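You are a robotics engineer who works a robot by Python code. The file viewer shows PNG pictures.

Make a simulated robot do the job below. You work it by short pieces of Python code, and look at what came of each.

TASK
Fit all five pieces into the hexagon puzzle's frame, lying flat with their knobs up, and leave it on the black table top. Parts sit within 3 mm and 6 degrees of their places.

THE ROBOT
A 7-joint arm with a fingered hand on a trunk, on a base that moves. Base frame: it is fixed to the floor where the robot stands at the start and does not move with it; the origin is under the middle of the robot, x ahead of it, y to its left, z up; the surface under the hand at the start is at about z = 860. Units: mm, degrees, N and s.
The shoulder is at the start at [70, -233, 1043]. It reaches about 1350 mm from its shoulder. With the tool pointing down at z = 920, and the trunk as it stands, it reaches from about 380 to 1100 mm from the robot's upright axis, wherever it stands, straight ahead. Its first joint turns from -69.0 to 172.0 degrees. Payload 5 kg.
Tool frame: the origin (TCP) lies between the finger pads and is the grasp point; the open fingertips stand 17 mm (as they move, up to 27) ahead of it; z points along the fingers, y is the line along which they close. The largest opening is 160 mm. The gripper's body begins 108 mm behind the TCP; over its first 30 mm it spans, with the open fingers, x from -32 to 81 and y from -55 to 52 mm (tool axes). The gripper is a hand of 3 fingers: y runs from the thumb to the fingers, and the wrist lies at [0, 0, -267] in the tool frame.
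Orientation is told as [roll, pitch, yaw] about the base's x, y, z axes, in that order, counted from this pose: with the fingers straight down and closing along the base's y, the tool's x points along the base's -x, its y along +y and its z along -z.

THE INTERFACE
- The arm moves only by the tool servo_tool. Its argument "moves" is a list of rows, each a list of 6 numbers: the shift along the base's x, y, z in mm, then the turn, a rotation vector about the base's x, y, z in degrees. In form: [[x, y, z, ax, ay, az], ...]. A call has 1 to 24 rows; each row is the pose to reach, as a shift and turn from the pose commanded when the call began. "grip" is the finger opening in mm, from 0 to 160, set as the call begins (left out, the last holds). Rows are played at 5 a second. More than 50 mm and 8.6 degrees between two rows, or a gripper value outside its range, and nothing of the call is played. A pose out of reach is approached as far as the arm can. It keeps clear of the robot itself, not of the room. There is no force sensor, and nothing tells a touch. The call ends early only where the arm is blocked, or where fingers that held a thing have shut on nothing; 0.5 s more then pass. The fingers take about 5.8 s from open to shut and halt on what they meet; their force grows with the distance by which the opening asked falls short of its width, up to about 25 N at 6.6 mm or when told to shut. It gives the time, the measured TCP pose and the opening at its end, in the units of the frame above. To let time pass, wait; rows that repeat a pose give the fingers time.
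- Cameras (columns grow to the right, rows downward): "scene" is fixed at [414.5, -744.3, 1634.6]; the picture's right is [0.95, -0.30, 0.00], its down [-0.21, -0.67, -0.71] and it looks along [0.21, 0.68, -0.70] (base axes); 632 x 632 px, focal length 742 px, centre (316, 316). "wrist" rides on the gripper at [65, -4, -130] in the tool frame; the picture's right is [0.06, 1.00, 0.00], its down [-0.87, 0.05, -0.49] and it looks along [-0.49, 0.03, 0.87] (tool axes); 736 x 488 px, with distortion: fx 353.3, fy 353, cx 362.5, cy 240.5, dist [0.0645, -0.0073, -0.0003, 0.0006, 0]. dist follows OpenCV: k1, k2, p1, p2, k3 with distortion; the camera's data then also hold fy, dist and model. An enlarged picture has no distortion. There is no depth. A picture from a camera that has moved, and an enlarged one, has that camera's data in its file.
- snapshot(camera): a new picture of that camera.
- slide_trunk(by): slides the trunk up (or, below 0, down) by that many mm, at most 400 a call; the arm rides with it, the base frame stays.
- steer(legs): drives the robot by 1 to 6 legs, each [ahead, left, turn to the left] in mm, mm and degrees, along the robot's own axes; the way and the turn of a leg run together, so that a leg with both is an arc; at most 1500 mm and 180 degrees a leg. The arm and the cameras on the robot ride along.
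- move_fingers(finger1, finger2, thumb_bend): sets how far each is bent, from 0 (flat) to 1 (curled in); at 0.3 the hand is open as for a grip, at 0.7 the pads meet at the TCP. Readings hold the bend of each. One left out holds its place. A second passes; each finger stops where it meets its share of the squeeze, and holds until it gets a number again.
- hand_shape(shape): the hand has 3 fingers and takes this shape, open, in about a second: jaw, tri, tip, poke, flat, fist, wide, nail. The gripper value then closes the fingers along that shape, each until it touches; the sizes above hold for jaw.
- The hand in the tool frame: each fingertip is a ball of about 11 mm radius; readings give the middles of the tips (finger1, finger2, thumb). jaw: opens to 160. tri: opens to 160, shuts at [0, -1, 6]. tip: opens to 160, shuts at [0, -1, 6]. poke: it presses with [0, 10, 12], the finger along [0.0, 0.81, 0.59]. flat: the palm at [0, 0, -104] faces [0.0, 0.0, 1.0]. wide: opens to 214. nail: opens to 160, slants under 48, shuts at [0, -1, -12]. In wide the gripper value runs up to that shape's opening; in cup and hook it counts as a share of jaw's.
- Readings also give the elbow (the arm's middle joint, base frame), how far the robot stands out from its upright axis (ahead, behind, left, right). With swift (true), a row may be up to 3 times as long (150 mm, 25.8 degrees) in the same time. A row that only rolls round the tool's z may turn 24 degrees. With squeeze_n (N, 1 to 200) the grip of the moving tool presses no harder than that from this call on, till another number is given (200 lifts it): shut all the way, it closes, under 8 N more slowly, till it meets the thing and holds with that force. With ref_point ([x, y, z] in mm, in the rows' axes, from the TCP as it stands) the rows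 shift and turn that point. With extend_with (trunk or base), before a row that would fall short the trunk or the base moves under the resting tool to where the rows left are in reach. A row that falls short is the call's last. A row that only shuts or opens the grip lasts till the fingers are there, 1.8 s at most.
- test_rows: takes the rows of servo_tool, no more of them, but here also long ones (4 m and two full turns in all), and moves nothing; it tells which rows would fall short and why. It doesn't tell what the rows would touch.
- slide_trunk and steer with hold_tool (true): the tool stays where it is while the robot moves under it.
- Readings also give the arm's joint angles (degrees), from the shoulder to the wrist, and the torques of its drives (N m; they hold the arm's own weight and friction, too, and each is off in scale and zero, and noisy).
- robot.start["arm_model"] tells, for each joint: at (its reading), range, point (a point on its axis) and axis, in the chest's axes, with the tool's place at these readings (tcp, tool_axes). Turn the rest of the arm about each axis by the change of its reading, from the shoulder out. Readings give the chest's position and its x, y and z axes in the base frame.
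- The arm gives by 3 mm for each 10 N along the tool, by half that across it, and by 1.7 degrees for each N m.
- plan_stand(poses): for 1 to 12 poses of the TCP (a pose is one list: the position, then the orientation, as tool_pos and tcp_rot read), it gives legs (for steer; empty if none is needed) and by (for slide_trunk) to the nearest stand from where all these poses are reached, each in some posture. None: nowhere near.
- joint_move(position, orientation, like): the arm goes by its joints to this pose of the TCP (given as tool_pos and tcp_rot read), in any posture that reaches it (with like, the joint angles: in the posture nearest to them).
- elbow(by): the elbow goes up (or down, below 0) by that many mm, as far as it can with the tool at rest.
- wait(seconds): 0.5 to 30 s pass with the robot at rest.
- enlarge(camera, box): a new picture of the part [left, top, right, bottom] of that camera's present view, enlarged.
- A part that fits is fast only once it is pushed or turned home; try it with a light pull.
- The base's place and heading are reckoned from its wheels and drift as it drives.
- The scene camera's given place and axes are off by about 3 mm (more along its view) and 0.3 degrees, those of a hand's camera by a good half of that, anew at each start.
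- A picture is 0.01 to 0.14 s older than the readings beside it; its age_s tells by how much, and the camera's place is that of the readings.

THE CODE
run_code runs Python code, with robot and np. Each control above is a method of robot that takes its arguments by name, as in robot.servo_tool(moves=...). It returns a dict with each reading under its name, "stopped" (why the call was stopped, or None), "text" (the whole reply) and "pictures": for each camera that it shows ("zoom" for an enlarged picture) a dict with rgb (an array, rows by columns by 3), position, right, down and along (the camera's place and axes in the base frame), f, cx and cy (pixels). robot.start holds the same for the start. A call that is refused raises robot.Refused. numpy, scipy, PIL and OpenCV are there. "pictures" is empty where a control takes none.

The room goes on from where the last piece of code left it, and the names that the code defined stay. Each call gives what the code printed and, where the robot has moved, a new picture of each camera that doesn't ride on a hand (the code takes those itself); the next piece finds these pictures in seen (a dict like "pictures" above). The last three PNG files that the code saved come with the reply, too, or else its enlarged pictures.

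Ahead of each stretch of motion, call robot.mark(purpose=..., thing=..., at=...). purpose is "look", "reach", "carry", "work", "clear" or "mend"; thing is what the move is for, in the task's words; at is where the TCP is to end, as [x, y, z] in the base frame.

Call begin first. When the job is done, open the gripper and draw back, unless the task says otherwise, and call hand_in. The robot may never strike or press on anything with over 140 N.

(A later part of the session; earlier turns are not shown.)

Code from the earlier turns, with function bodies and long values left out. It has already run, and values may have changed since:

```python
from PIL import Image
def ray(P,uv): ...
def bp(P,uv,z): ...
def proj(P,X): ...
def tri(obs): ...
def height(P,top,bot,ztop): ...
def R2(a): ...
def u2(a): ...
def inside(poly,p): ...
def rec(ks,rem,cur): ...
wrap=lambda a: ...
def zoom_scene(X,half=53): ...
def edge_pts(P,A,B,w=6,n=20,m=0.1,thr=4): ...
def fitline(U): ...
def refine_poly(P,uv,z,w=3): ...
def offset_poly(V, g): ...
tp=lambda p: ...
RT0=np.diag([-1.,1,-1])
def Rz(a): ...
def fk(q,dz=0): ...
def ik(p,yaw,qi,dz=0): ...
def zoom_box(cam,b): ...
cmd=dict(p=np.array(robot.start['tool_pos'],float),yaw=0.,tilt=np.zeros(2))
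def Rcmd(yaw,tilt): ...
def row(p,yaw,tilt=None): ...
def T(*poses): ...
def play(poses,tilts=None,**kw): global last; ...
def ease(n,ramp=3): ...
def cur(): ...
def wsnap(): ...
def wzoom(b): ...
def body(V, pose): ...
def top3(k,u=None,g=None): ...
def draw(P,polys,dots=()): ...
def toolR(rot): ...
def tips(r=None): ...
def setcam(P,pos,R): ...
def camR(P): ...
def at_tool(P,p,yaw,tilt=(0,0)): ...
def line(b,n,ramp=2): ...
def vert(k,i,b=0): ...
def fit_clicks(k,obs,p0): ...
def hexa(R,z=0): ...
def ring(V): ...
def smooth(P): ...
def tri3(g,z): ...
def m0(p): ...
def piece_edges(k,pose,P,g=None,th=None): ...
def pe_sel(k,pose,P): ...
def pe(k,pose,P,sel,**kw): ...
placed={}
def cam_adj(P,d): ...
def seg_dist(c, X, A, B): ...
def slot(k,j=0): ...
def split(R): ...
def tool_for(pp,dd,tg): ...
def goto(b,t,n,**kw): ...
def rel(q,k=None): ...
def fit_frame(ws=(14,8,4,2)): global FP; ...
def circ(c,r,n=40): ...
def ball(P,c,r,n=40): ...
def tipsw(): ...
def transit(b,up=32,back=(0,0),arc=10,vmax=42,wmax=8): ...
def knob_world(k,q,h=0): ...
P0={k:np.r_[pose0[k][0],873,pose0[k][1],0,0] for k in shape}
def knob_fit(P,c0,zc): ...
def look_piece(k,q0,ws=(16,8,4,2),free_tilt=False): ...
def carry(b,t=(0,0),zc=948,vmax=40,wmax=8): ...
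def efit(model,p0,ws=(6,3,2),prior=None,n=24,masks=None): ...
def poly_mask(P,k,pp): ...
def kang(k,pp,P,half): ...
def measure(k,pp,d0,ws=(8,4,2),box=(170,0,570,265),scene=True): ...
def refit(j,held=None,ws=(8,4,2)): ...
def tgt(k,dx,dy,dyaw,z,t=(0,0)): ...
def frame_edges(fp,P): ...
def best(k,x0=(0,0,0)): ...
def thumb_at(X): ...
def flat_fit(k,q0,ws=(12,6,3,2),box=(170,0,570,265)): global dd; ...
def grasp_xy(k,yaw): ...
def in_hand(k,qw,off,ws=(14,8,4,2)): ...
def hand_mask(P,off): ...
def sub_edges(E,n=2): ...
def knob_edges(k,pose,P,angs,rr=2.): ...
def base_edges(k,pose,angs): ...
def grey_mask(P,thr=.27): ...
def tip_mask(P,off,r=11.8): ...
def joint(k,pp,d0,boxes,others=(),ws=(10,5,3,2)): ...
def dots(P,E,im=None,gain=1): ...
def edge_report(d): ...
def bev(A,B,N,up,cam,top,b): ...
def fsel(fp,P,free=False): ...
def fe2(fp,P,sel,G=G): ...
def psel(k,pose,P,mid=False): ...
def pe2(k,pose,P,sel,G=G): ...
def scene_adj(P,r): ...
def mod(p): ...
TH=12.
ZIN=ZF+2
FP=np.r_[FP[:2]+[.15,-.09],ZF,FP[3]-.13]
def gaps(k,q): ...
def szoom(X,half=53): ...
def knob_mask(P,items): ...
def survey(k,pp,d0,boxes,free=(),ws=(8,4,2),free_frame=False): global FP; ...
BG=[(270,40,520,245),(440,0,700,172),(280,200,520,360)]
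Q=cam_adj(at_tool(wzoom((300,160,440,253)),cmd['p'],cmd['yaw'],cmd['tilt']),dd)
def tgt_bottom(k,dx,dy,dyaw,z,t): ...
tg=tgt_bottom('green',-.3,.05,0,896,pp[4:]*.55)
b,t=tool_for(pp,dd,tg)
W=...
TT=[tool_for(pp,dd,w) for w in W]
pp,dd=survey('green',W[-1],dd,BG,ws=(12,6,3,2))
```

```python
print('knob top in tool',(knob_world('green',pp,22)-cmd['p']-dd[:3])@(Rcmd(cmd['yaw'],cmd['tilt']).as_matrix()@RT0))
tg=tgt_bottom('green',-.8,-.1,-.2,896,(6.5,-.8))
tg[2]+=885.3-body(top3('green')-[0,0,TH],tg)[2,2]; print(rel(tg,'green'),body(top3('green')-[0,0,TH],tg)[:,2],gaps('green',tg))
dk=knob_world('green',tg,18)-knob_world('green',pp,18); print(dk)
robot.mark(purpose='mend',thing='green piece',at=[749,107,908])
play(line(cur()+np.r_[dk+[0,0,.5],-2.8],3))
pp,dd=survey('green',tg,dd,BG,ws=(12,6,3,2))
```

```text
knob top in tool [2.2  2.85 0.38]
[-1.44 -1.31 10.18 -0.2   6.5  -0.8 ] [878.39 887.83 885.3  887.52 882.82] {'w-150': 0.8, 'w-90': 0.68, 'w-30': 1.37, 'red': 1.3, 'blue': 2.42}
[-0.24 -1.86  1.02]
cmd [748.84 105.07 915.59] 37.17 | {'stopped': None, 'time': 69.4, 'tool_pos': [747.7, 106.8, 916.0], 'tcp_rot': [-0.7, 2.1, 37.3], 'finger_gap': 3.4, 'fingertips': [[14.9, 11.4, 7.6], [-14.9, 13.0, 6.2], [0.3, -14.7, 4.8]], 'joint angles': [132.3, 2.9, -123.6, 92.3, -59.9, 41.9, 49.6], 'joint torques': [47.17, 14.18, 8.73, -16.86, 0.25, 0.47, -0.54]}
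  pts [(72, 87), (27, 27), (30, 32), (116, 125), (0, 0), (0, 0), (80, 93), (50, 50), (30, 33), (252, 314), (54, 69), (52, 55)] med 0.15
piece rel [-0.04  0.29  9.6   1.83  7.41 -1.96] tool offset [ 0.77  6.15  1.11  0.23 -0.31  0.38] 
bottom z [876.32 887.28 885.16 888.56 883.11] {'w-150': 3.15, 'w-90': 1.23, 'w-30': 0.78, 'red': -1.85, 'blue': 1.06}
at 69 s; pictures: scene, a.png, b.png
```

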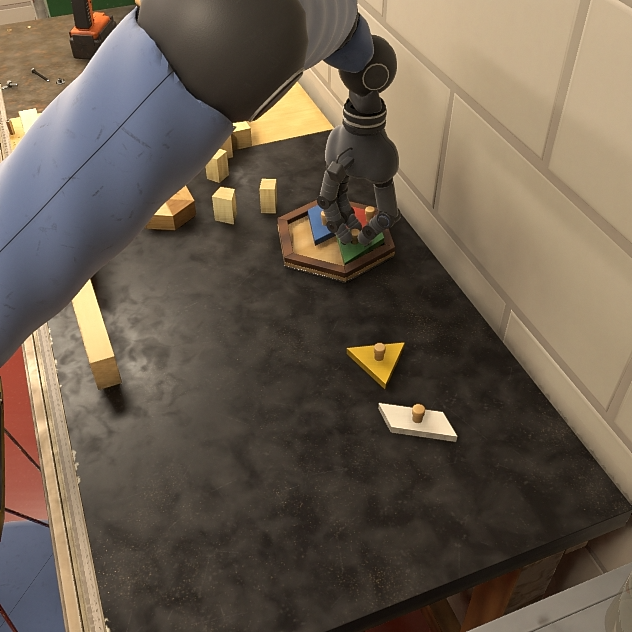

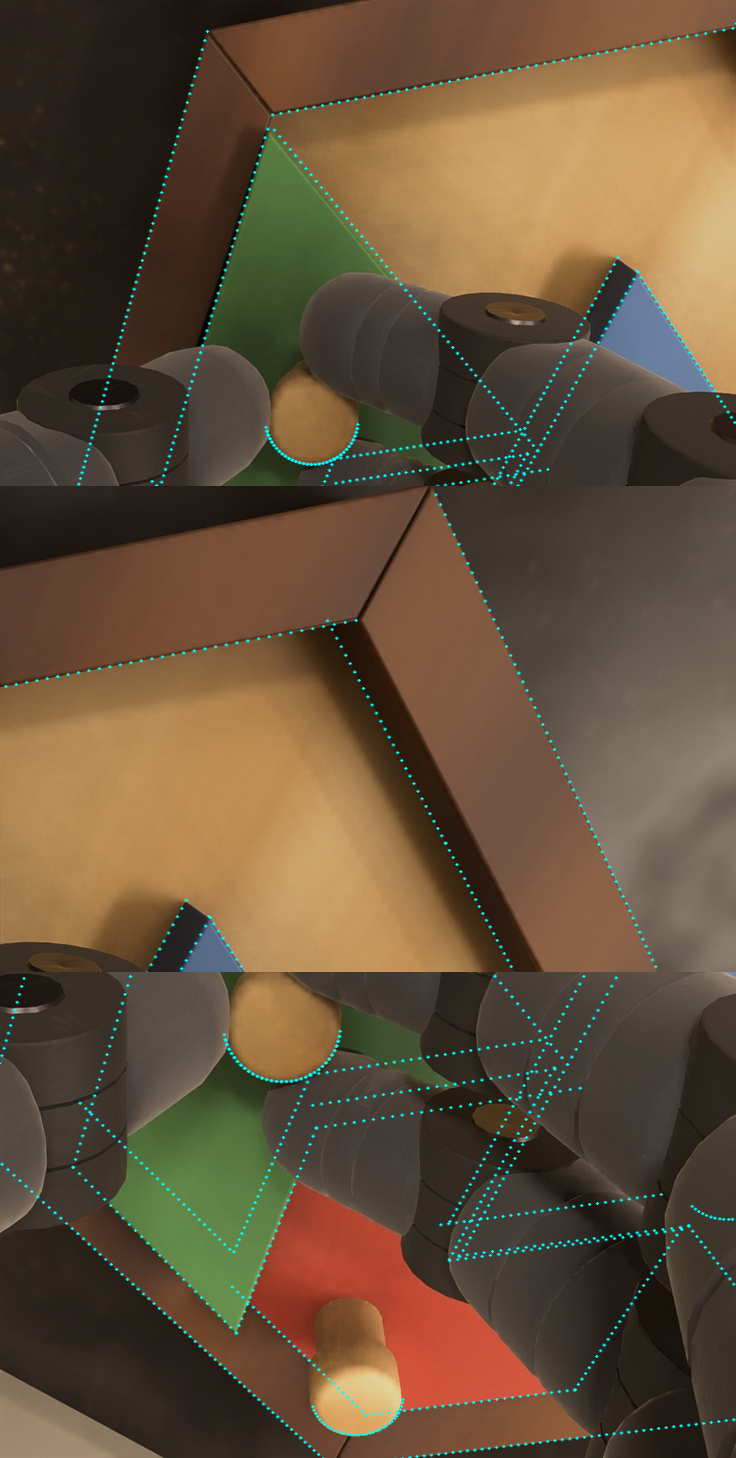

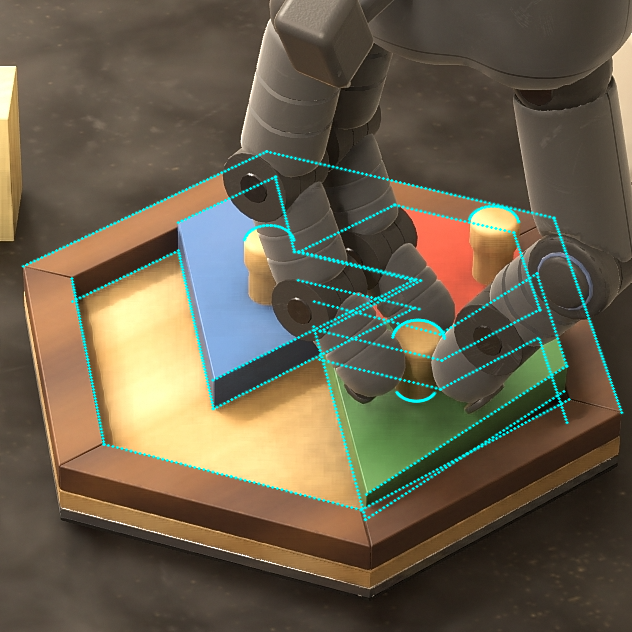

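```python
tg=tgt_bottom('green',-.5,.0,-.2,896,(7,-1.5))
tg[2]+=885.3-body(top3('green')-[0,0,TH],tg)[2,2]; print(rel(tg,'green'),body(top3('green')-[0,0,TH],tg)[:,2],gaps('green',tg))
dk=knob_world('green',tg,18)-knob_world('green',pp,18); print(dk)
play(line(cur()+np.r_[dk*[1.3,1.3,1],-2.2],3))
pp,dd=survey('green',tg,dd,BG,ws=(12,6,3,2))
```

```text
[-1.32 -1.25  9.94 -0.2   7.   -1.5 ] [877.35 887.67 885.3  888.12 882.99] {'w-150': 1.19, 'w-90': 0.76, 'w-30': 1.18, 'red': 1.21, 'blue': 2.33}
[-0.61 -1.5   0.47]
cmd [748.05 103.11 916.06] 34.97 | {'stopped': None, 'time': 70.5, 'tool_pos': [747.0, 105.1, 918.3], 'tcp_rot': [-0.7, 2.3, 35.1], 'finger_gap': 3.4, 'fingertips': [[14.9, 11.4, 7.6], [-14.9, 14.0, 5.9], [0.3, -14.7, 4.8]], 'joint angles': [132.1, 3.2, -123.2, 92.3, -60.6, 42.0, 51.6], 'joint torques': [45.48, 13.76, 8.01, -15.37, -0.22, 0.92, -0.41]}
  pts [(79, 95), (27, 27), (28, 32), (118, 129), (0, 0), (0, 0), (78, 90), (50, 50), (30, 33), (249, 309), (42, 52), (50, 55)] med 0.16
piece rel [-1.68 -1.44  9.72 -0.34  6.21 -1.11] tool offset [ 0.26  6.06  1.27  0.17 -0.    0.23] 
bottom z [877.93 887.04 884.8  887.14 882.61] {'w-150': 0.53, 'w-90': 0.37, 'w-30': 1.35, 'red': 1.54, 'blue': 2.58}
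at 70 s; pictures: scene, a.png, b.png
```

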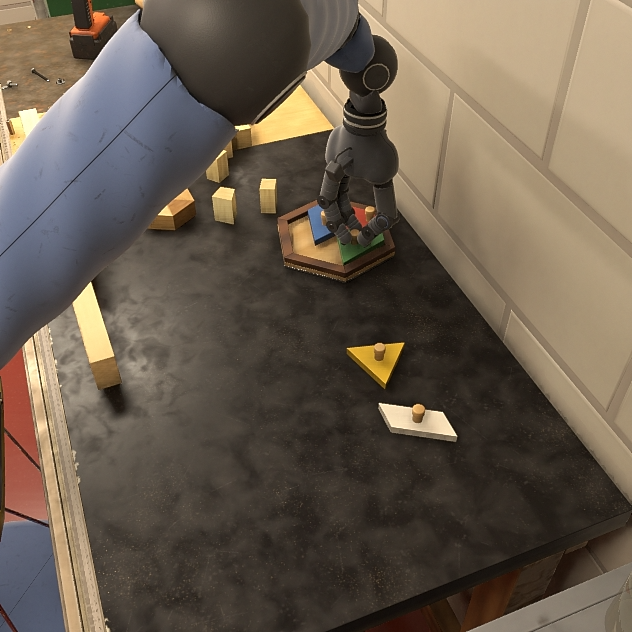

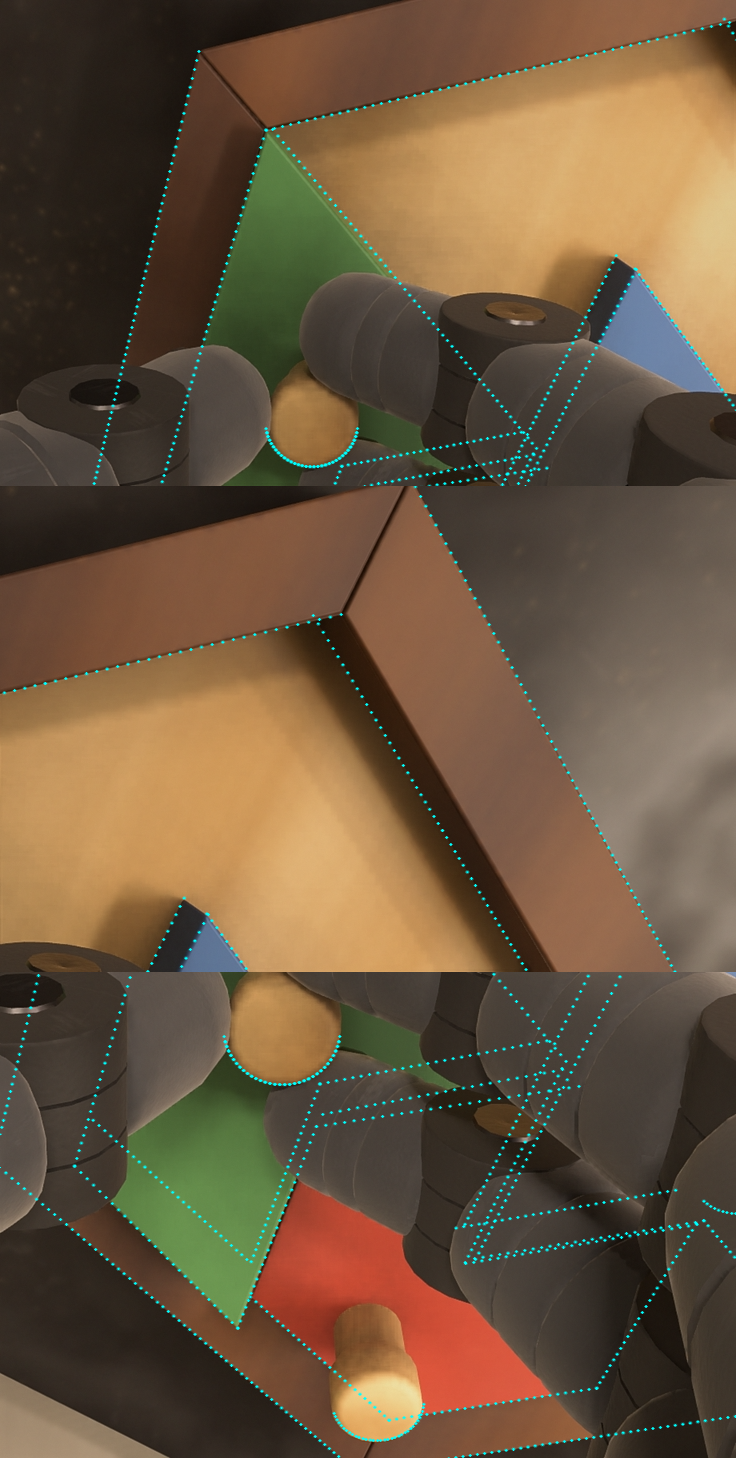

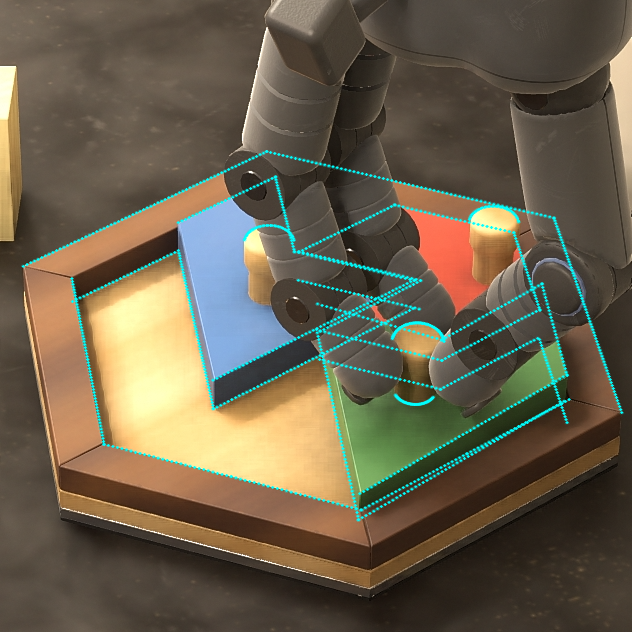

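```python
robot.mark(purpose='carry',thing='green piece',at=[749,107,906])
play(line(cur()+[0.1,.7,-5.2,0],3))
tg=pp+[0,0,-4.3,0,0,0]
pp,dd=survey('green',tg,dd,BG,ws=(12,6,3,2),free_frame=True)
```

```text
cmd [748.15 103.81 910.86] 34.97 | {'stopped': None, 'time': 71.3, 'tool_pos': [748.6, 104.7, 911.6], 'tcp_rot': [-0.7, 2.3, 35.1], 'finger_gap': 3.4, 'fingertips': [[14.9, 11.4, 7.6], [-14.9, 14.0, 5.9], [0.3, -14.7, 4.8]], 'joint angles': [131.7, 3.2, -123.3, 92.4, -60.5, 41.6, 51.7], 'joint torques': [46.18, 14.59, 7.52, -15.22, -0.29, 0.93, -0.53]}
  pts [(74, 87), (27, 27), (28, 31), (119, 130), (0, 0), (0, 0), (68, 75), (49, 50), (30, 31), (258, 313), (42, 44), (54, 56)] med 0.14
frame [729.71 161.14 883.2   21.08]
piece rel [-1.19 -1.2   4.61 -0.13  5.69  0.53] tool offset [ 1.05  5.61  1.46  0.14 -0.01  0.3 ] 
bottom z [874.23 882.23 879.33 880.45 876.48] {'w-150': 0.65, 'w-90': 0.8, 'w-30': 1.46, 'red': 1.12, 'blue': 2.31}
at 71 s; pictures: scene, a.png, b.png
```

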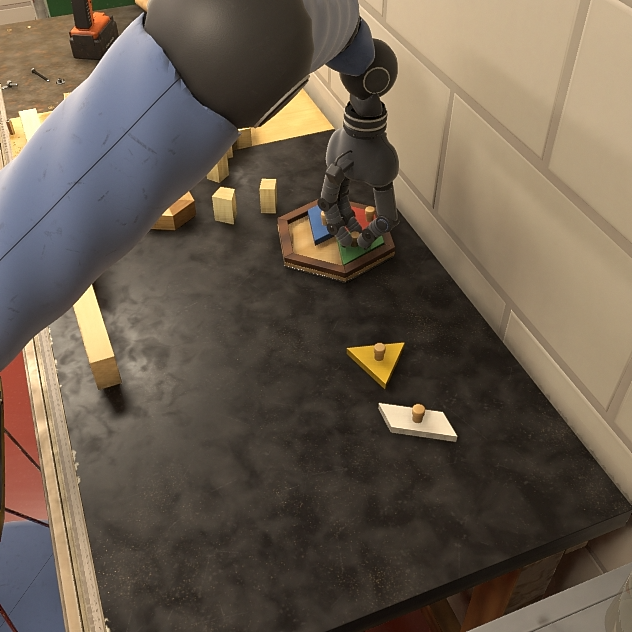

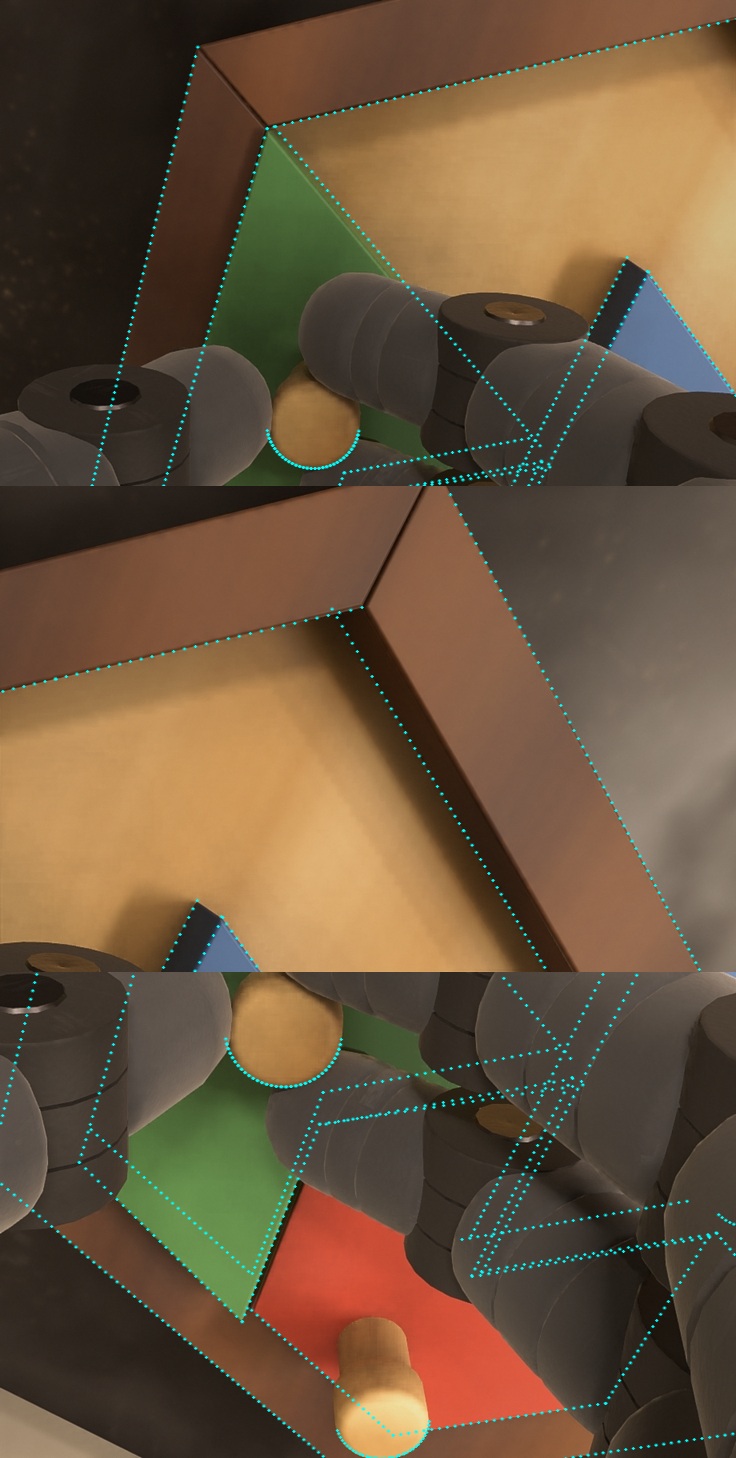

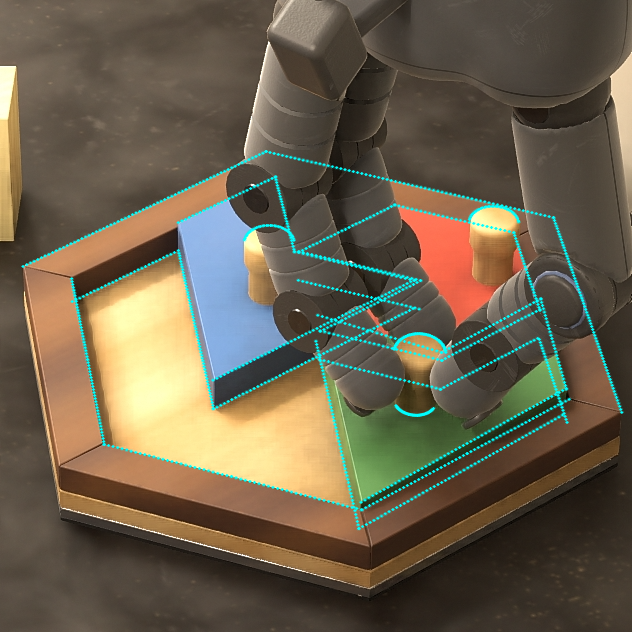

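```python
tg=tgt('green',.2,-.6,0,ZIN)
dk=knob_world('green',tg,18)-knob_world('green',pp,18); print(dk)
play(line(cur()+np.r_[dk+[0,.6,-.6],0],4))
pp,dd=survey('green',tg,dd,BG,ws=(12,6,3,2),free_frame=True)
print('knob top in tool',(knob_world('green',pp,22)-cmd['p']-dd[:3])@(Rcmd(cmd['yaw'],cmd['tilt']).as_matrix()@RT0),tipsw())
```

```text
[ 0.92  2.82 -4.29]
cmd [749.07 107.23 905.96] 34.97 | {'stopped': None, 'time': 72.3, 'tool_pos': [747.9, 106.8, 907.9], 'tcp_rot': [-0.8, 2.3, 35.1], 'finger_gap': 3.3, 'fingertips': [[14.9, 11.4, 7.6], [-14.9, 14.0, 5.9], [0.3, -14.7, 4.8]], 'joint angles': [131.3, 2.9, -123.2, 92.2, -60.4, 41.3, 51.8], 'joint torques': [46.54, 13.63, 8.99, -16.26, 0.41, 0.61, -0.33]}
  pts [(79, 90), (30, 30), (29, 33), (117, 130), (0, 0), (0, 0), (69, 71), (46, 46), (31, 32), (259, 312), (44, 47), (55, 57)] med 0.13
frame [729.71 161.13 883.2   21.09]
piece rel [-0.78 -0.64 -0.05  0.17 -0.09  0.06] tool offset [ 0.37  4.91  1.66  0.12 -0.    0.31] 
bottom z [873.25 873.11 873.12 873.05 873.12] {'w-150': 0.25, 'w-90': 0.07, 'w-30': 1.22, 'red': 1.47, 'blue': 2.75}
knob top in tool [0.63 3.74 0.43] [[730.52 112.67 900.44]
 [753.48 131.92 900.92]
 [757.51  99.75 903.08]]
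at 72 s; pictures: scene, a.png, b.png
```

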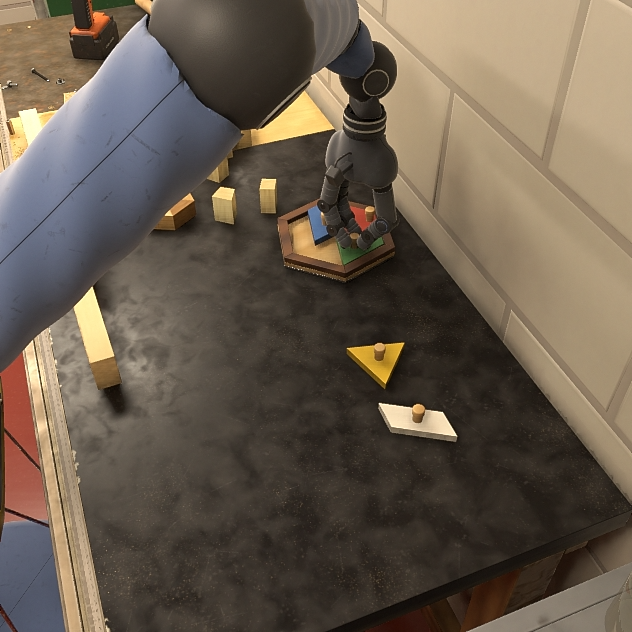

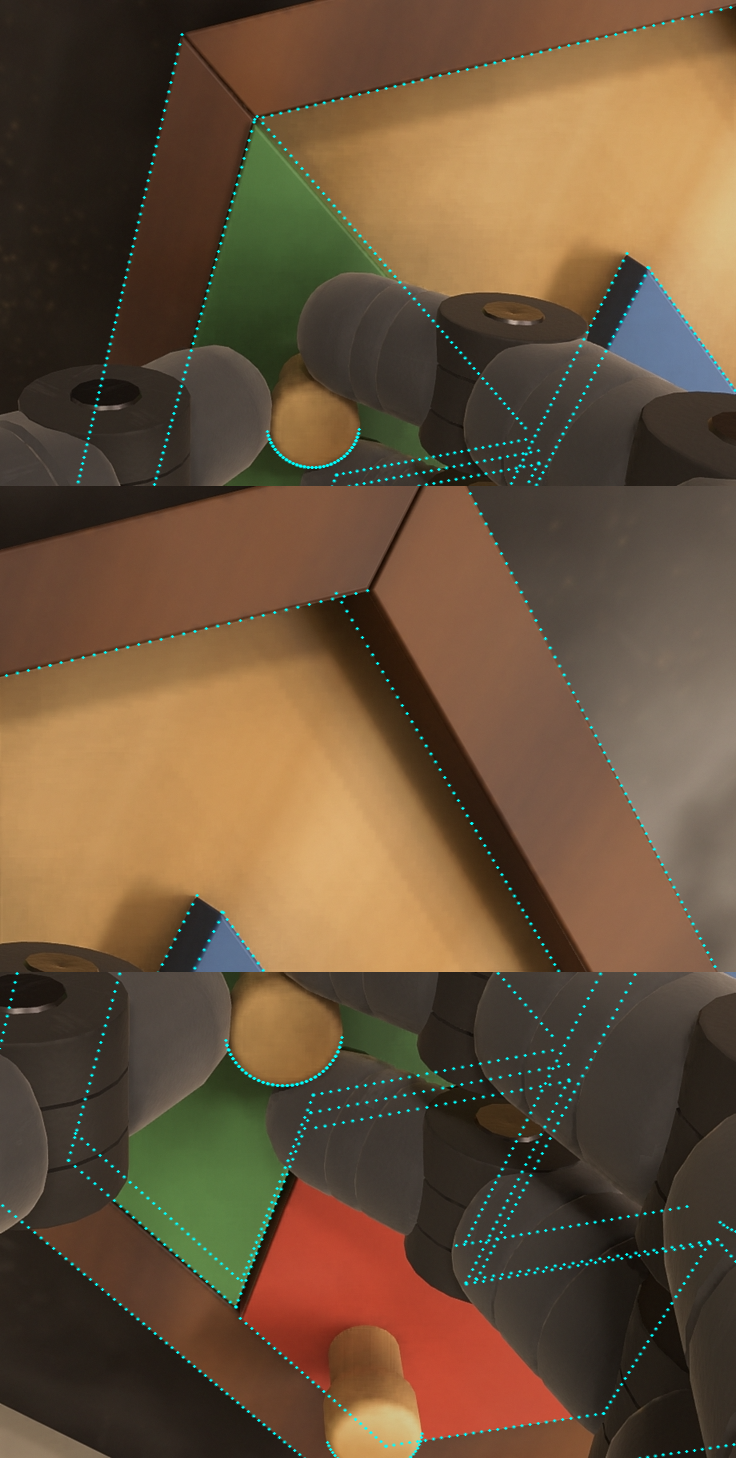

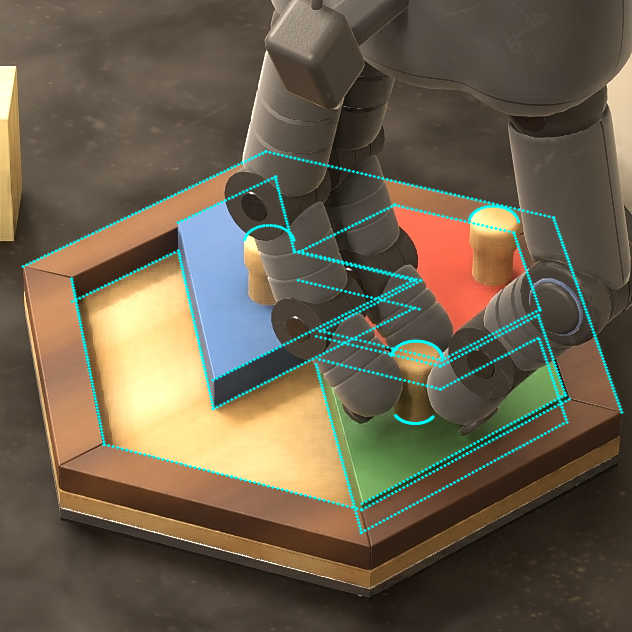

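```python
play(line(cur()+np.r_[1.5*u2(FP[3]),.3,0],2))
pp,dd=survey('green',tgt('green',.3,-.6,0,ZIN),dd,BG,ws=(8,4,2))
robot.mark(purpose='clear',thing='green piece',at=[float(cmd['p'][0]),float(cmd['p'][1]),936])
play([cur()],grip=27)
pp,dd=survey('green',pp,dd,BG,ws=(12,6,3,2),free=['red','blue'],free_frame=True)
```

```text
cmd [750.47 107.77 906.26] 34.97 | {'stopped': None, 'time': 72.9, 'tool_pos': [749.7, 107.9, 907.6], 'tcp_rot': [-0.7, 2.3, 35.1], 'finger_gap': 3.1, 'fingertips': [[14.9, 11.4, 7.6], [-14.7, 13.4, 6.9], [0.3, -14.7, 4.8]], 'joint angles': [131.2, 2.8, -123.3, 91.9, -60.4, 41.4, 51.6], 'joint torques': [47.09, 13.73, 8.05, -17.01, 0.2, 0.49, -0.47]}
  pts [(82, 90), (29, 29), (30, 33), (120, 134), (0, 0), (0, 0), (68, 69), (46, 46), (30, 33), (262, 316), (44, 47), (57, 58)] med 0.14
piece rel [ 0.51 -0.63 -0.11  0.18 -0.14  0.13] tool offset [0.32 4.82 1.3  0.11 0.01 0.33] 
bottom z [873.27 873.05 873.03 872.91 873.02] {'w-150': 1.35, 'w-90': 0.05, 'w-30': 0.12, 'red': 1.46, 'blue': 2.75}
cmd [750.47 107.77 906.26] 34.97 | {'stopped': None, 'time': 74.1, 'tool_pos': [749.9, 107.8, 907.5], 'tcp_rot': [-0.7, 2.3, 35.1], 'finger_gap': 25.6, 'fingertips': [[14.8, 23.6, 6.9], [-14.9, 24.3, 7.1], [0.5, -24.8, 5.0]], 'joint angles': [131.2, 2.8, -123.3, 92.0, -60.4, 41.4, 51.7], 'joint torques': [47.4, 14.18, 8.53, -16.17, 0.35, 0.71, -0.42]}
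  pts [(81, 84), (31, 31), (33, 33), (117, 130), (0, 0), (0, 0), (76, 80), (64, 67), (33, 33), (272, 328), (54, 62), (55, 58)] med 0.14
frame [729.69 161.13 883.2   21.09]
red [ 0.74  0.11  0.   -0.06  0.    0.  ]
blue [ 1.05  0.79  0.   -0.33  0.    0.  ]
piece rel [ 0.53 -0.53 -0.1   0.08 -0.24  0.11] tool offset [ 0.47  4.75  1.12  0.12 -0.01  0.31] 
bottom z [873.34 872.98 873.02 872.88 873.07] {'w-150': 1.41, 'w-90': 0.23, 'w-30': 0.15, 'red': 1.39, 'blue': 2.66}
at 74 s; pictures: scene, a.png, b.png
```

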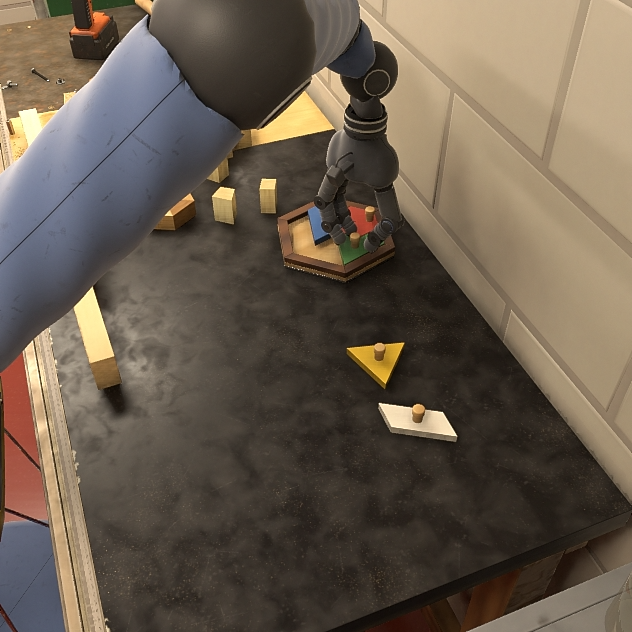

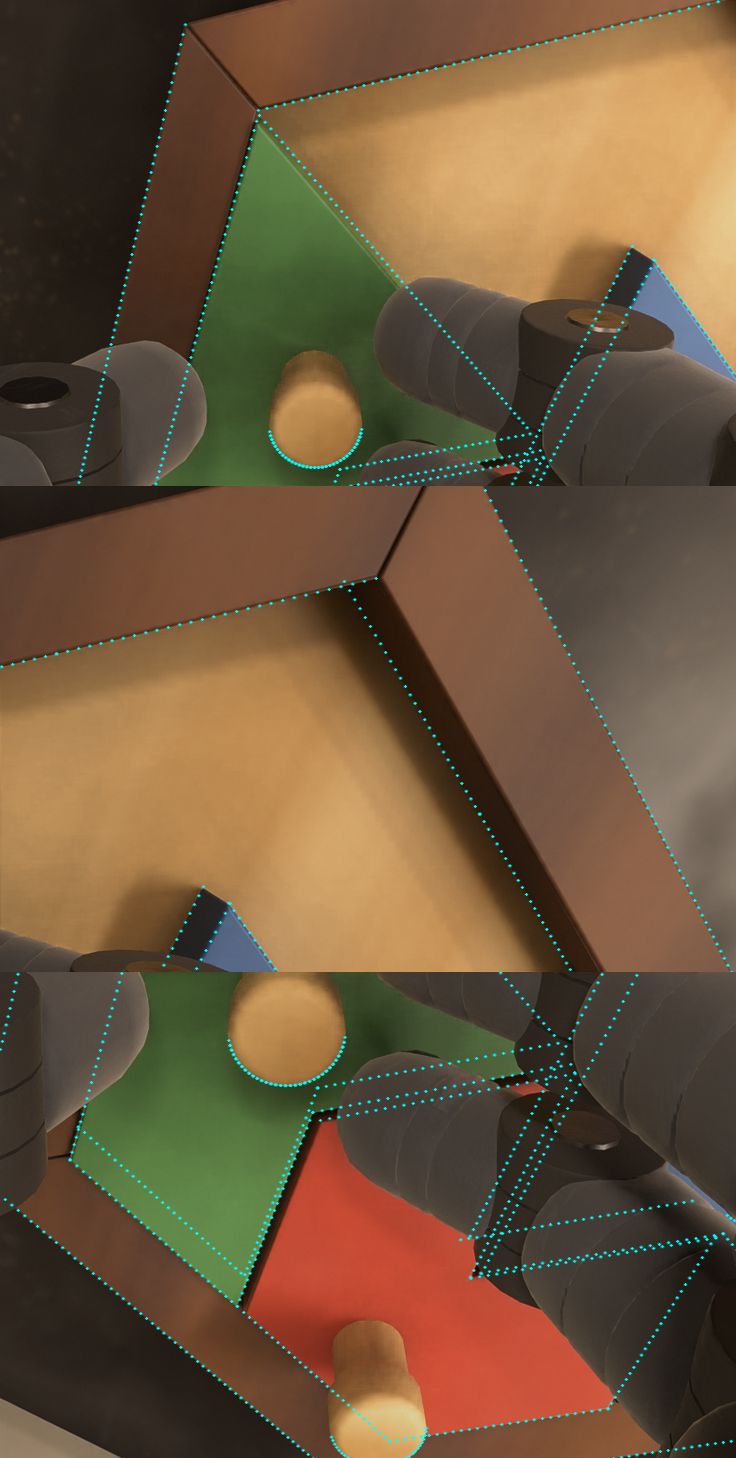

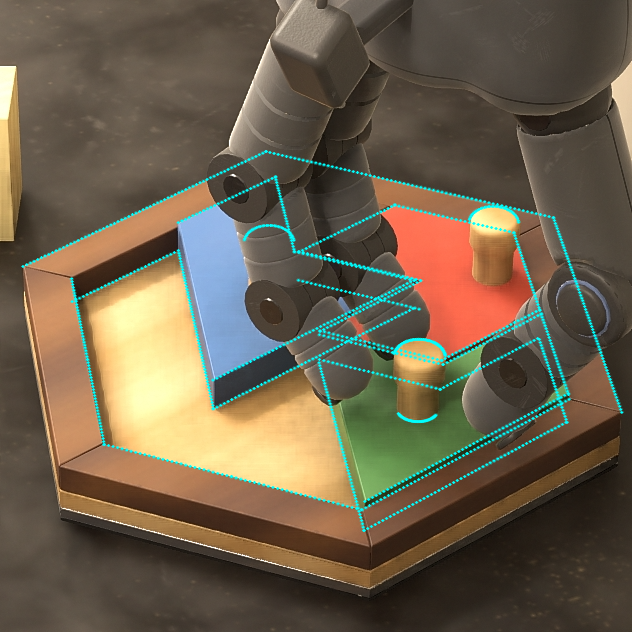

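```python
placed['green']=np.r_[pp[:2],ZIN,pp[3],0,0]
def look_piece(k,q0,ws=(16,8,4,2)):
    P=smooth(at_tool(wzoom((190,30,590,295)),cmd['p'],cmd['yaw'],cmd['tilt'])); sel=psel(k,q0,P); ka=kang(k,q0,P,85)
    mod=lambda p:[(P,pe2(k,p,P,sel)),(P,knob_edges(k,p,P,ka))]
    q=efit(mod,q0[:4],ws=ws,masks=[hand_mask(P,np.zeros(3)),grey_mask(P)],n=40); c=knob_world(k,q,22)
    print('piece',q,'knob top in tool',(c-cmd['p'])@(Rcmd(cmd['yaw'],cmd['tilt']).as_matrix()@RT0))
    M=mod(q); Image.fromarray(dots(P,M[0][1]+M[1][1])).save('a.png')
    return np.r_[q,0,0],c[:2]
yaw=92.; kw=knob_world('white',P0['white'])
b=np.r_[grasp_xy(kw[:2]-[1.5,2],yaw),930,yaw]
path=transit(b,up=30); print(len(path))
T(*path[3::3],b,b-[0,0,37,0])
robot.mark(purpose='reach',thing='white piece',at=[float(b[0]),float(b[1]),894])
play(path,tilts=[cmd['tilt']*(1-x) for x in ease(len(path),4)])
q,c=look_piece('white',P0['white']-[1.5,2,1,0,0,0])
```

```text
13
every row is in reach
cmd [ 715.16 -225.96  930.  ] 92.0 | {'stopped': None, 'time': 77.5, 'tool_pos': [714.8, -225.5, 930.2], 'tcp_rot': [0.3, 0.0, 92.0], 'finger_gap': 26.0, 'fingertips': [[14.8, 23.6, 6.9], [-14.9, 24.3, 7.1], [-0.2, -26.0, 5.0]], 'joint angles': [139.1, 33.6, -130.7, 109.8, -68.0, 33.6, -23.8], 'joint torques': [40.65, -6.54, 11.99, -14.42, 0.45, 0.49, -0.5]}
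  pts [(108, 108), (35, 35)] med 0.04
piece [ 713.76 -228.06  873.8   -27.76] knob top in tool [ 2.06  1.48 34.2 ]
at 78 s; pictures: scene, a.png
```

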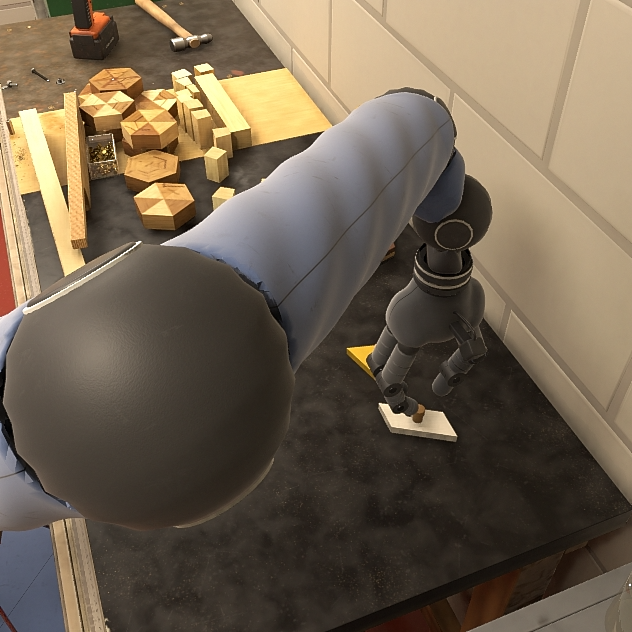

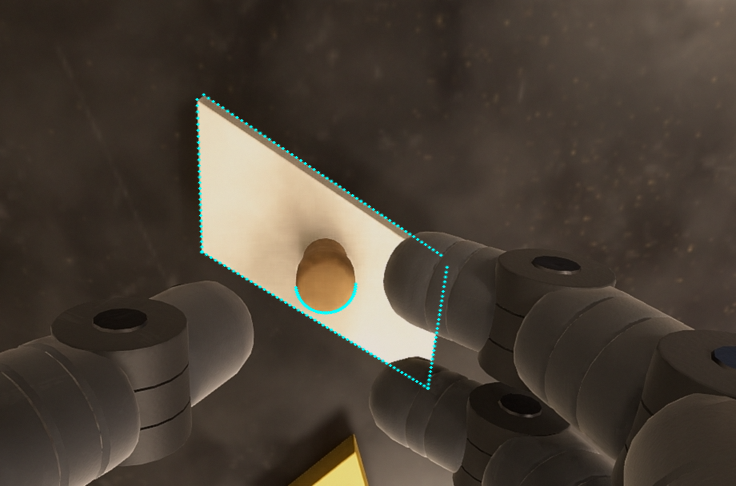

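```python
g=np.r_[grasp_xy(c,yaw),q[2]+21.7,yaw]
play(line(g,5))
q,c=look_piece('white',q)
e=grasp_xy(c,yaw)-cmd['p'][:2]; print('err',e)
if np.linalg.norm(e)<1.8 and 20.2<cmd['p'][2]-q[2]<22.4:
    play([cur()],grip=3.3,squeeze_n=5)
    q1,c1=look_piece('white',q)
```

```text
cmd [ 717.62 -227.03  895.5 ] 92.0 | {'stopped': None, 'time': 79.4, 'tool_pos': [719.1, -225.2, 896.7], 'tcp_rot': [0.4, 0.0, 92.0], 'finger_gap': 26.0, 'fingertips': [[14.8, 23.6, 6.9], [-14.9, 24.3, 7.1], [-0.2, -26.0, 5.0]], 'joint angles': [135.7, 34.5, -129.6, 110.4, -67.9, 30.3, -23.2], 'joint torques': [41.24, -6.58, 11.66, -14.1, 0.27, 0.77, -0.47]}
  pts [(80, 80), (27, 31)] med 0.07
piece [ 712.43 -228.3   872.43  -27.7 ] knob top in tool [1.09 5.24 1.07]
err [-1.33 -0.24]
at 79 s; pictures: scene, a.png
```

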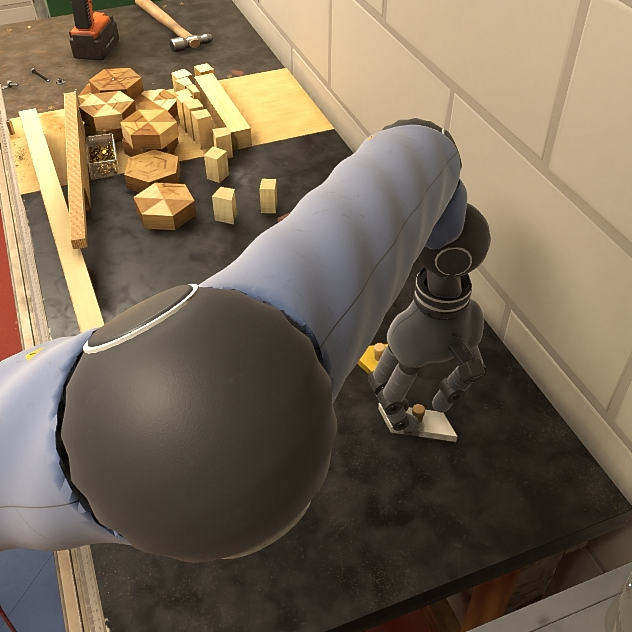

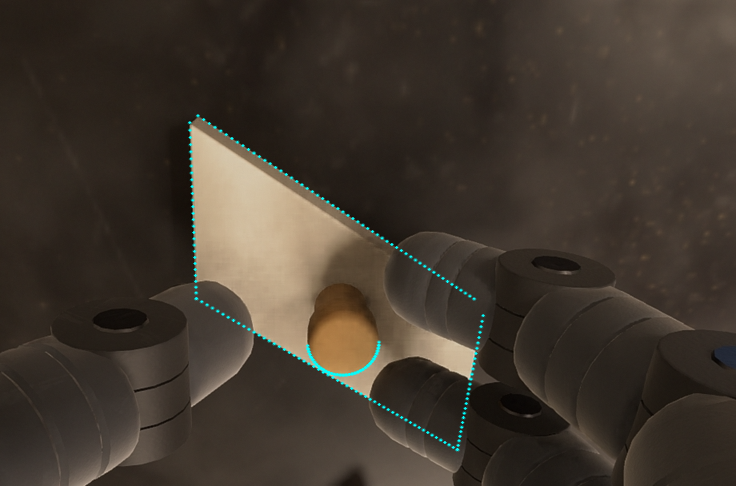

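```python
g=cur()+[-1,-.2,-1.9,0]
play([(cur()+g)/2]+[g]*6,grip=3.3,squeeze_n=5)
q1,c1=look_piece('white',q)
```

```text
cmd [ 716.62 -227.23  893.6 ] 92.0 | {'stopped': None, 'time': 80.9, 'tool_pos': [715.9, -226.0, 894.9], 'tcp_rot': [0.4, 0.0, 92.0], 'finger_gap': 5.1, 'fingertips': [[15.0, 13.2, 5.8], [-14.5, 12.2, 6.3], [0.0, -13.1, 3.7]], 'joint angles': [135.6, 34.7, -129.6, 110.7, -67.8, 30.1, -23.0], 'joint torques': [42.18, -6.54, 11.73, -12.72, 0.33, 0.71, -0.52]}
  pts [(62, 62), (12, 29)] med 0.17
piece [ 713.25 -228.37  873.34  -27.43] knob top in tool [ 1.02  3.41 -1.74]
at 81 s; pictures: scene, a.png
```

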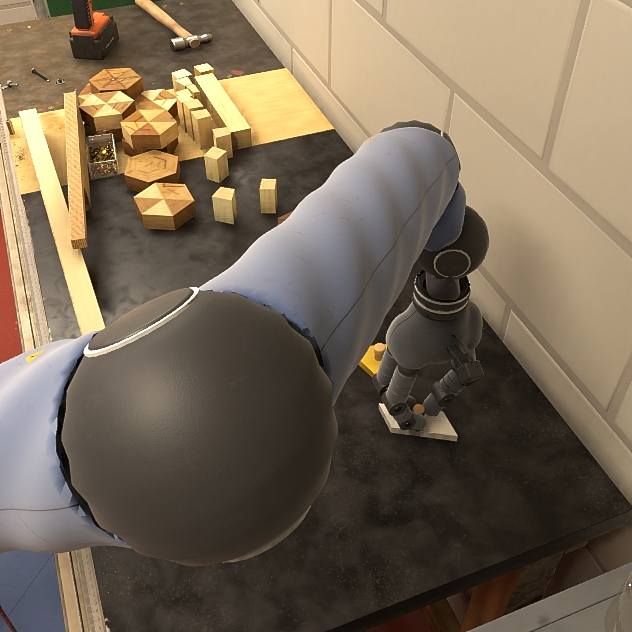

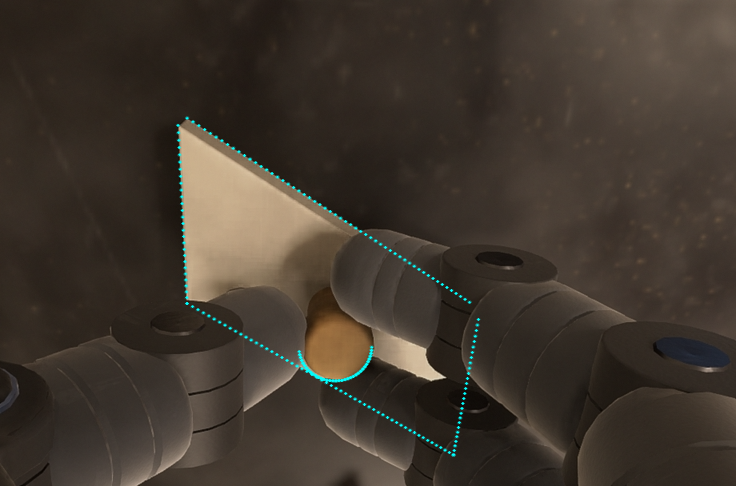

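```python
DD0=np.array([.8,5.8,1.3,.15,0.05,.25])
xw=best('white')
tg=tgt('white',*xw,905)
b,t=tool_for(q1,np.zeros(6),tg-np.r_[DD0[:3],.25,0,0]); print(b,t)
a=cur(); n=14; s=ease(n,4); tr=a+(b-a)*s[:,None]; i=np.arange(1,n+1); sm=lambda x:(lambda y:y*y*(3-2*y))(np.clip(x,0,1))
tr[:,2]=np.r_[[932,944,949],[950]*(n-3)]+(b[2]-950)*sm((i-(n-4))/4)
path=np.vstack([[a+[0,0,z,0] for z in(3,11,24)],tr])
robot.mark(purpose='carry',thing='white piece',at=[float(b[0]),float(b[1]),904])
play(path)
BW=[(220,30,500,250),(130,0,400,180),(270,200,510,360)]
pp,dd=survey('white',tg,DD0,BW,ws=(16,10,5,2))
```

```text
best white [ 0.05 -0.15  0.  ] {'w90': 1.01, 'w150': 0.98, 'w-150': 1.25, 'blue': 0.95}
[678.63 171.27 923.96  20.27] [0. 0.]
cmd [678.63 171.27 923.96] 20.27 | {'stopped': None, 'time': 84.8, 'tool_pos': [677.3, 172.8, 927.4], 'tcp_rot': [0.0, 0.3, 20.3], 'finger_gap': 5.1, 'fingertips': [[15.0, 13.2, 5.8], [-14.5, 12.2, 6.3], [-0.1, -12.2, 3.8]], 'joint angles': [127.5, 3.3, -109.0, 96.5, -69.2, 35.4, 72.9], 'joint torques': [45.31, 14.64, 11.05, -15.21, 0.5, 0.4, -0.37]}
  pts [(61, 88), (46, 48), (28, 33), (58, 106), (39, 44), (0, 0), (170, 186), (0, 0), (21, 32), (550, 640), (59, 93), (30, 31)] med 0.27
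piece rel [-0.06  1.67 20.91 -0.34 -3.52 -1.7 ] tool offset [ 0.25  7.63  2.53 -0.07  0.23  0.41] 
bottom z [891.94 896.59 896.34 891.69] {'w90': 0.09, 'w150': 0.09, 'w-150': 1.69, 'blue': 1.61}
at 85 s; pictures: scene, a.png, b.png
```

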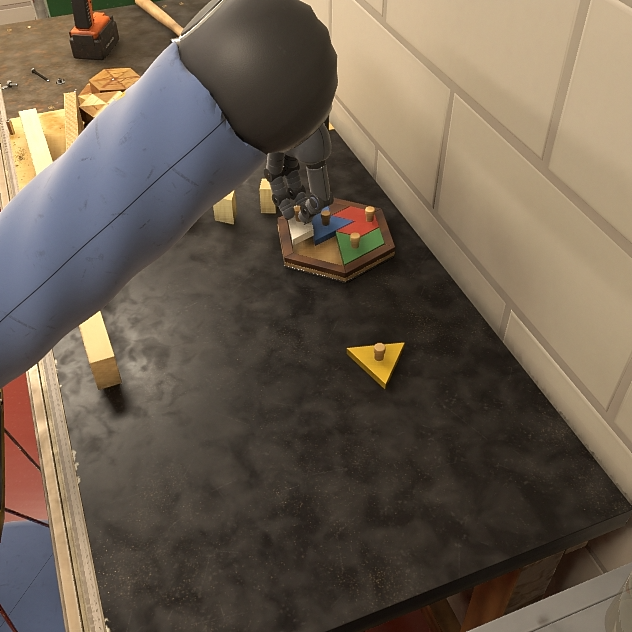

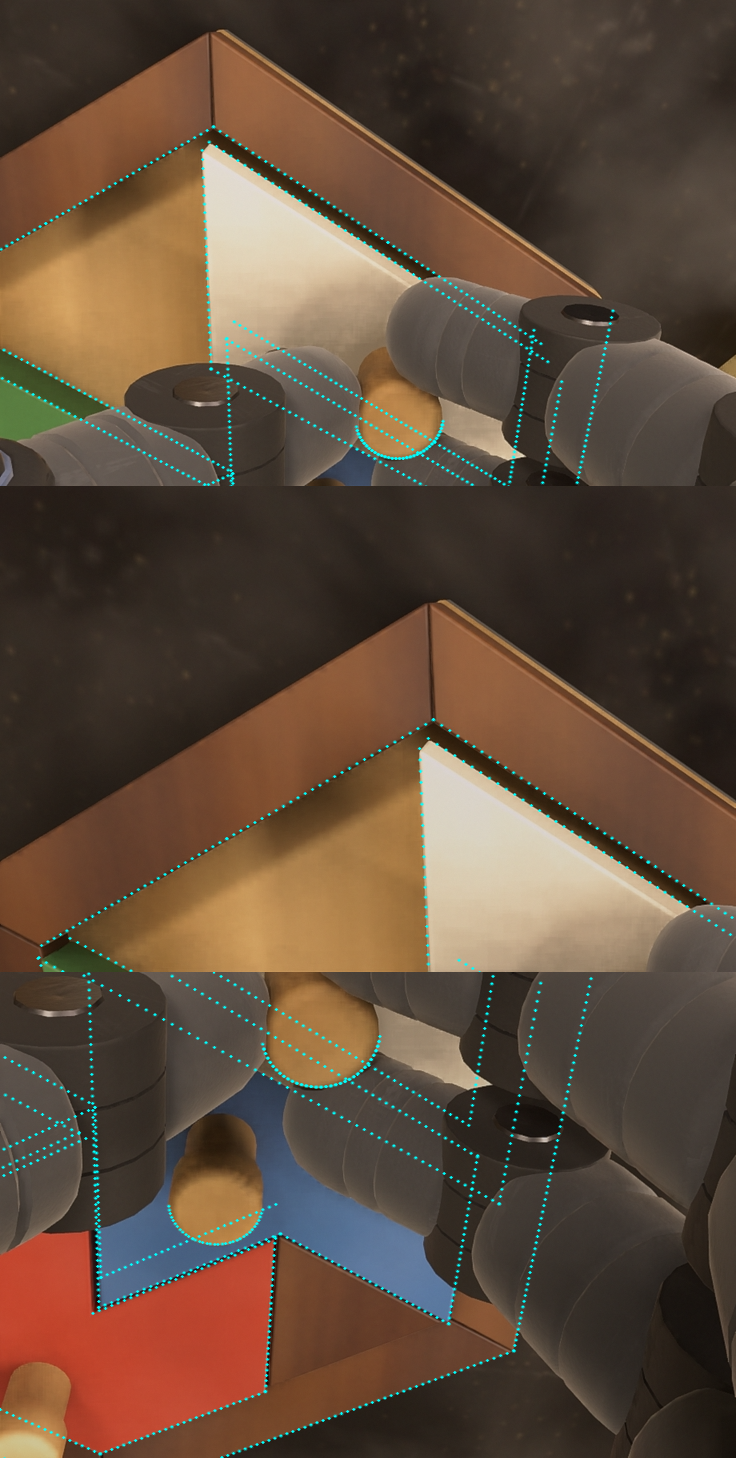

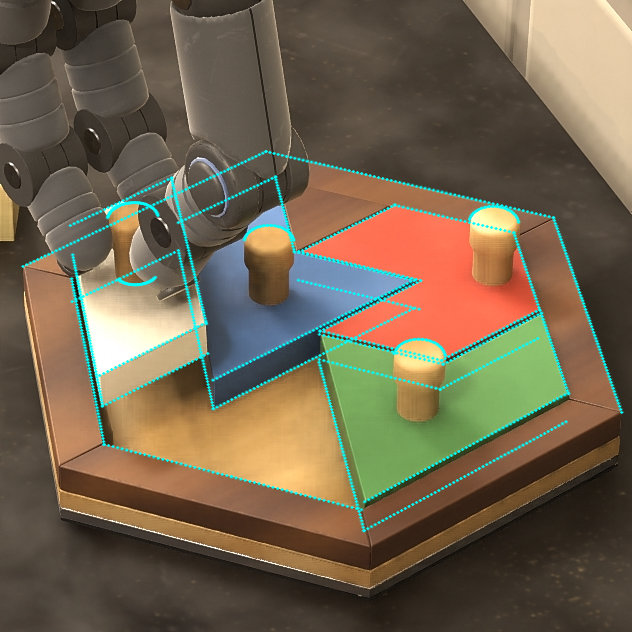

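```python
tg=tgt('white',-.4,.3,0,900.5)
b,t=tool_for(pp,dd,tg); print(b,t); goto(b,t,4)
pp,dd=survey('white',tg,dd,BW,ws=(12,6,3,2),free=['red','blue','green'])
```

```text
[679.43 168.65 918.07  20.61] [3.51 1.72]
cmd [679.43 168.65 918.07] 20.61 | {'stopped': None, 'time': 85.9, 'tool_pos': [679.9, 171.1, 920.0], 'tcp_rot': [3.8, 0.4, 20.4], 'finger_gap': 5.1, 'fingertips': [[15.0, 13.2, 5.8], [-14.5, 12.2, 6.3], [-0.1, -12.2, 3.8]], 'joint angles': [125.7, 6.0, -108.0, 97.5, -67.2, 34.6, 73.2], 'joint torques': [46.88, 12.6, 12.82, -13.84, 0.57, 0.68, -0.36]}
  pts [(59, 75), (45, 50), (30, 31), (82, 90), (38, 45), (0, 0), (151, 195), (1, 1), (24, 31), (514, 596), (79, 95), (38, 40)] med 0.23
red [ 0.71 -0.03  0.    0.07  0.    0.  ]
blue [ 0.97  0.65  0.   -0.07  0.    0.  ]
green [ 0.5  -0.62  0.   -0.1   0.    0.  ]
piece rel [ 0.02 -1.31 14.91 -0.15 -0.19  0.14] tool offset [ 1.13  6.27  2.41 -0.08  0.11  0.22] 
bottom z [887.88 888.18 888.33 888.03] {'w90': 2.2, 'w150': 1.38, 'w-150': 0.57, 'blue': 0.6}
at 86 s; pictures: scene, a.png, b.png
```

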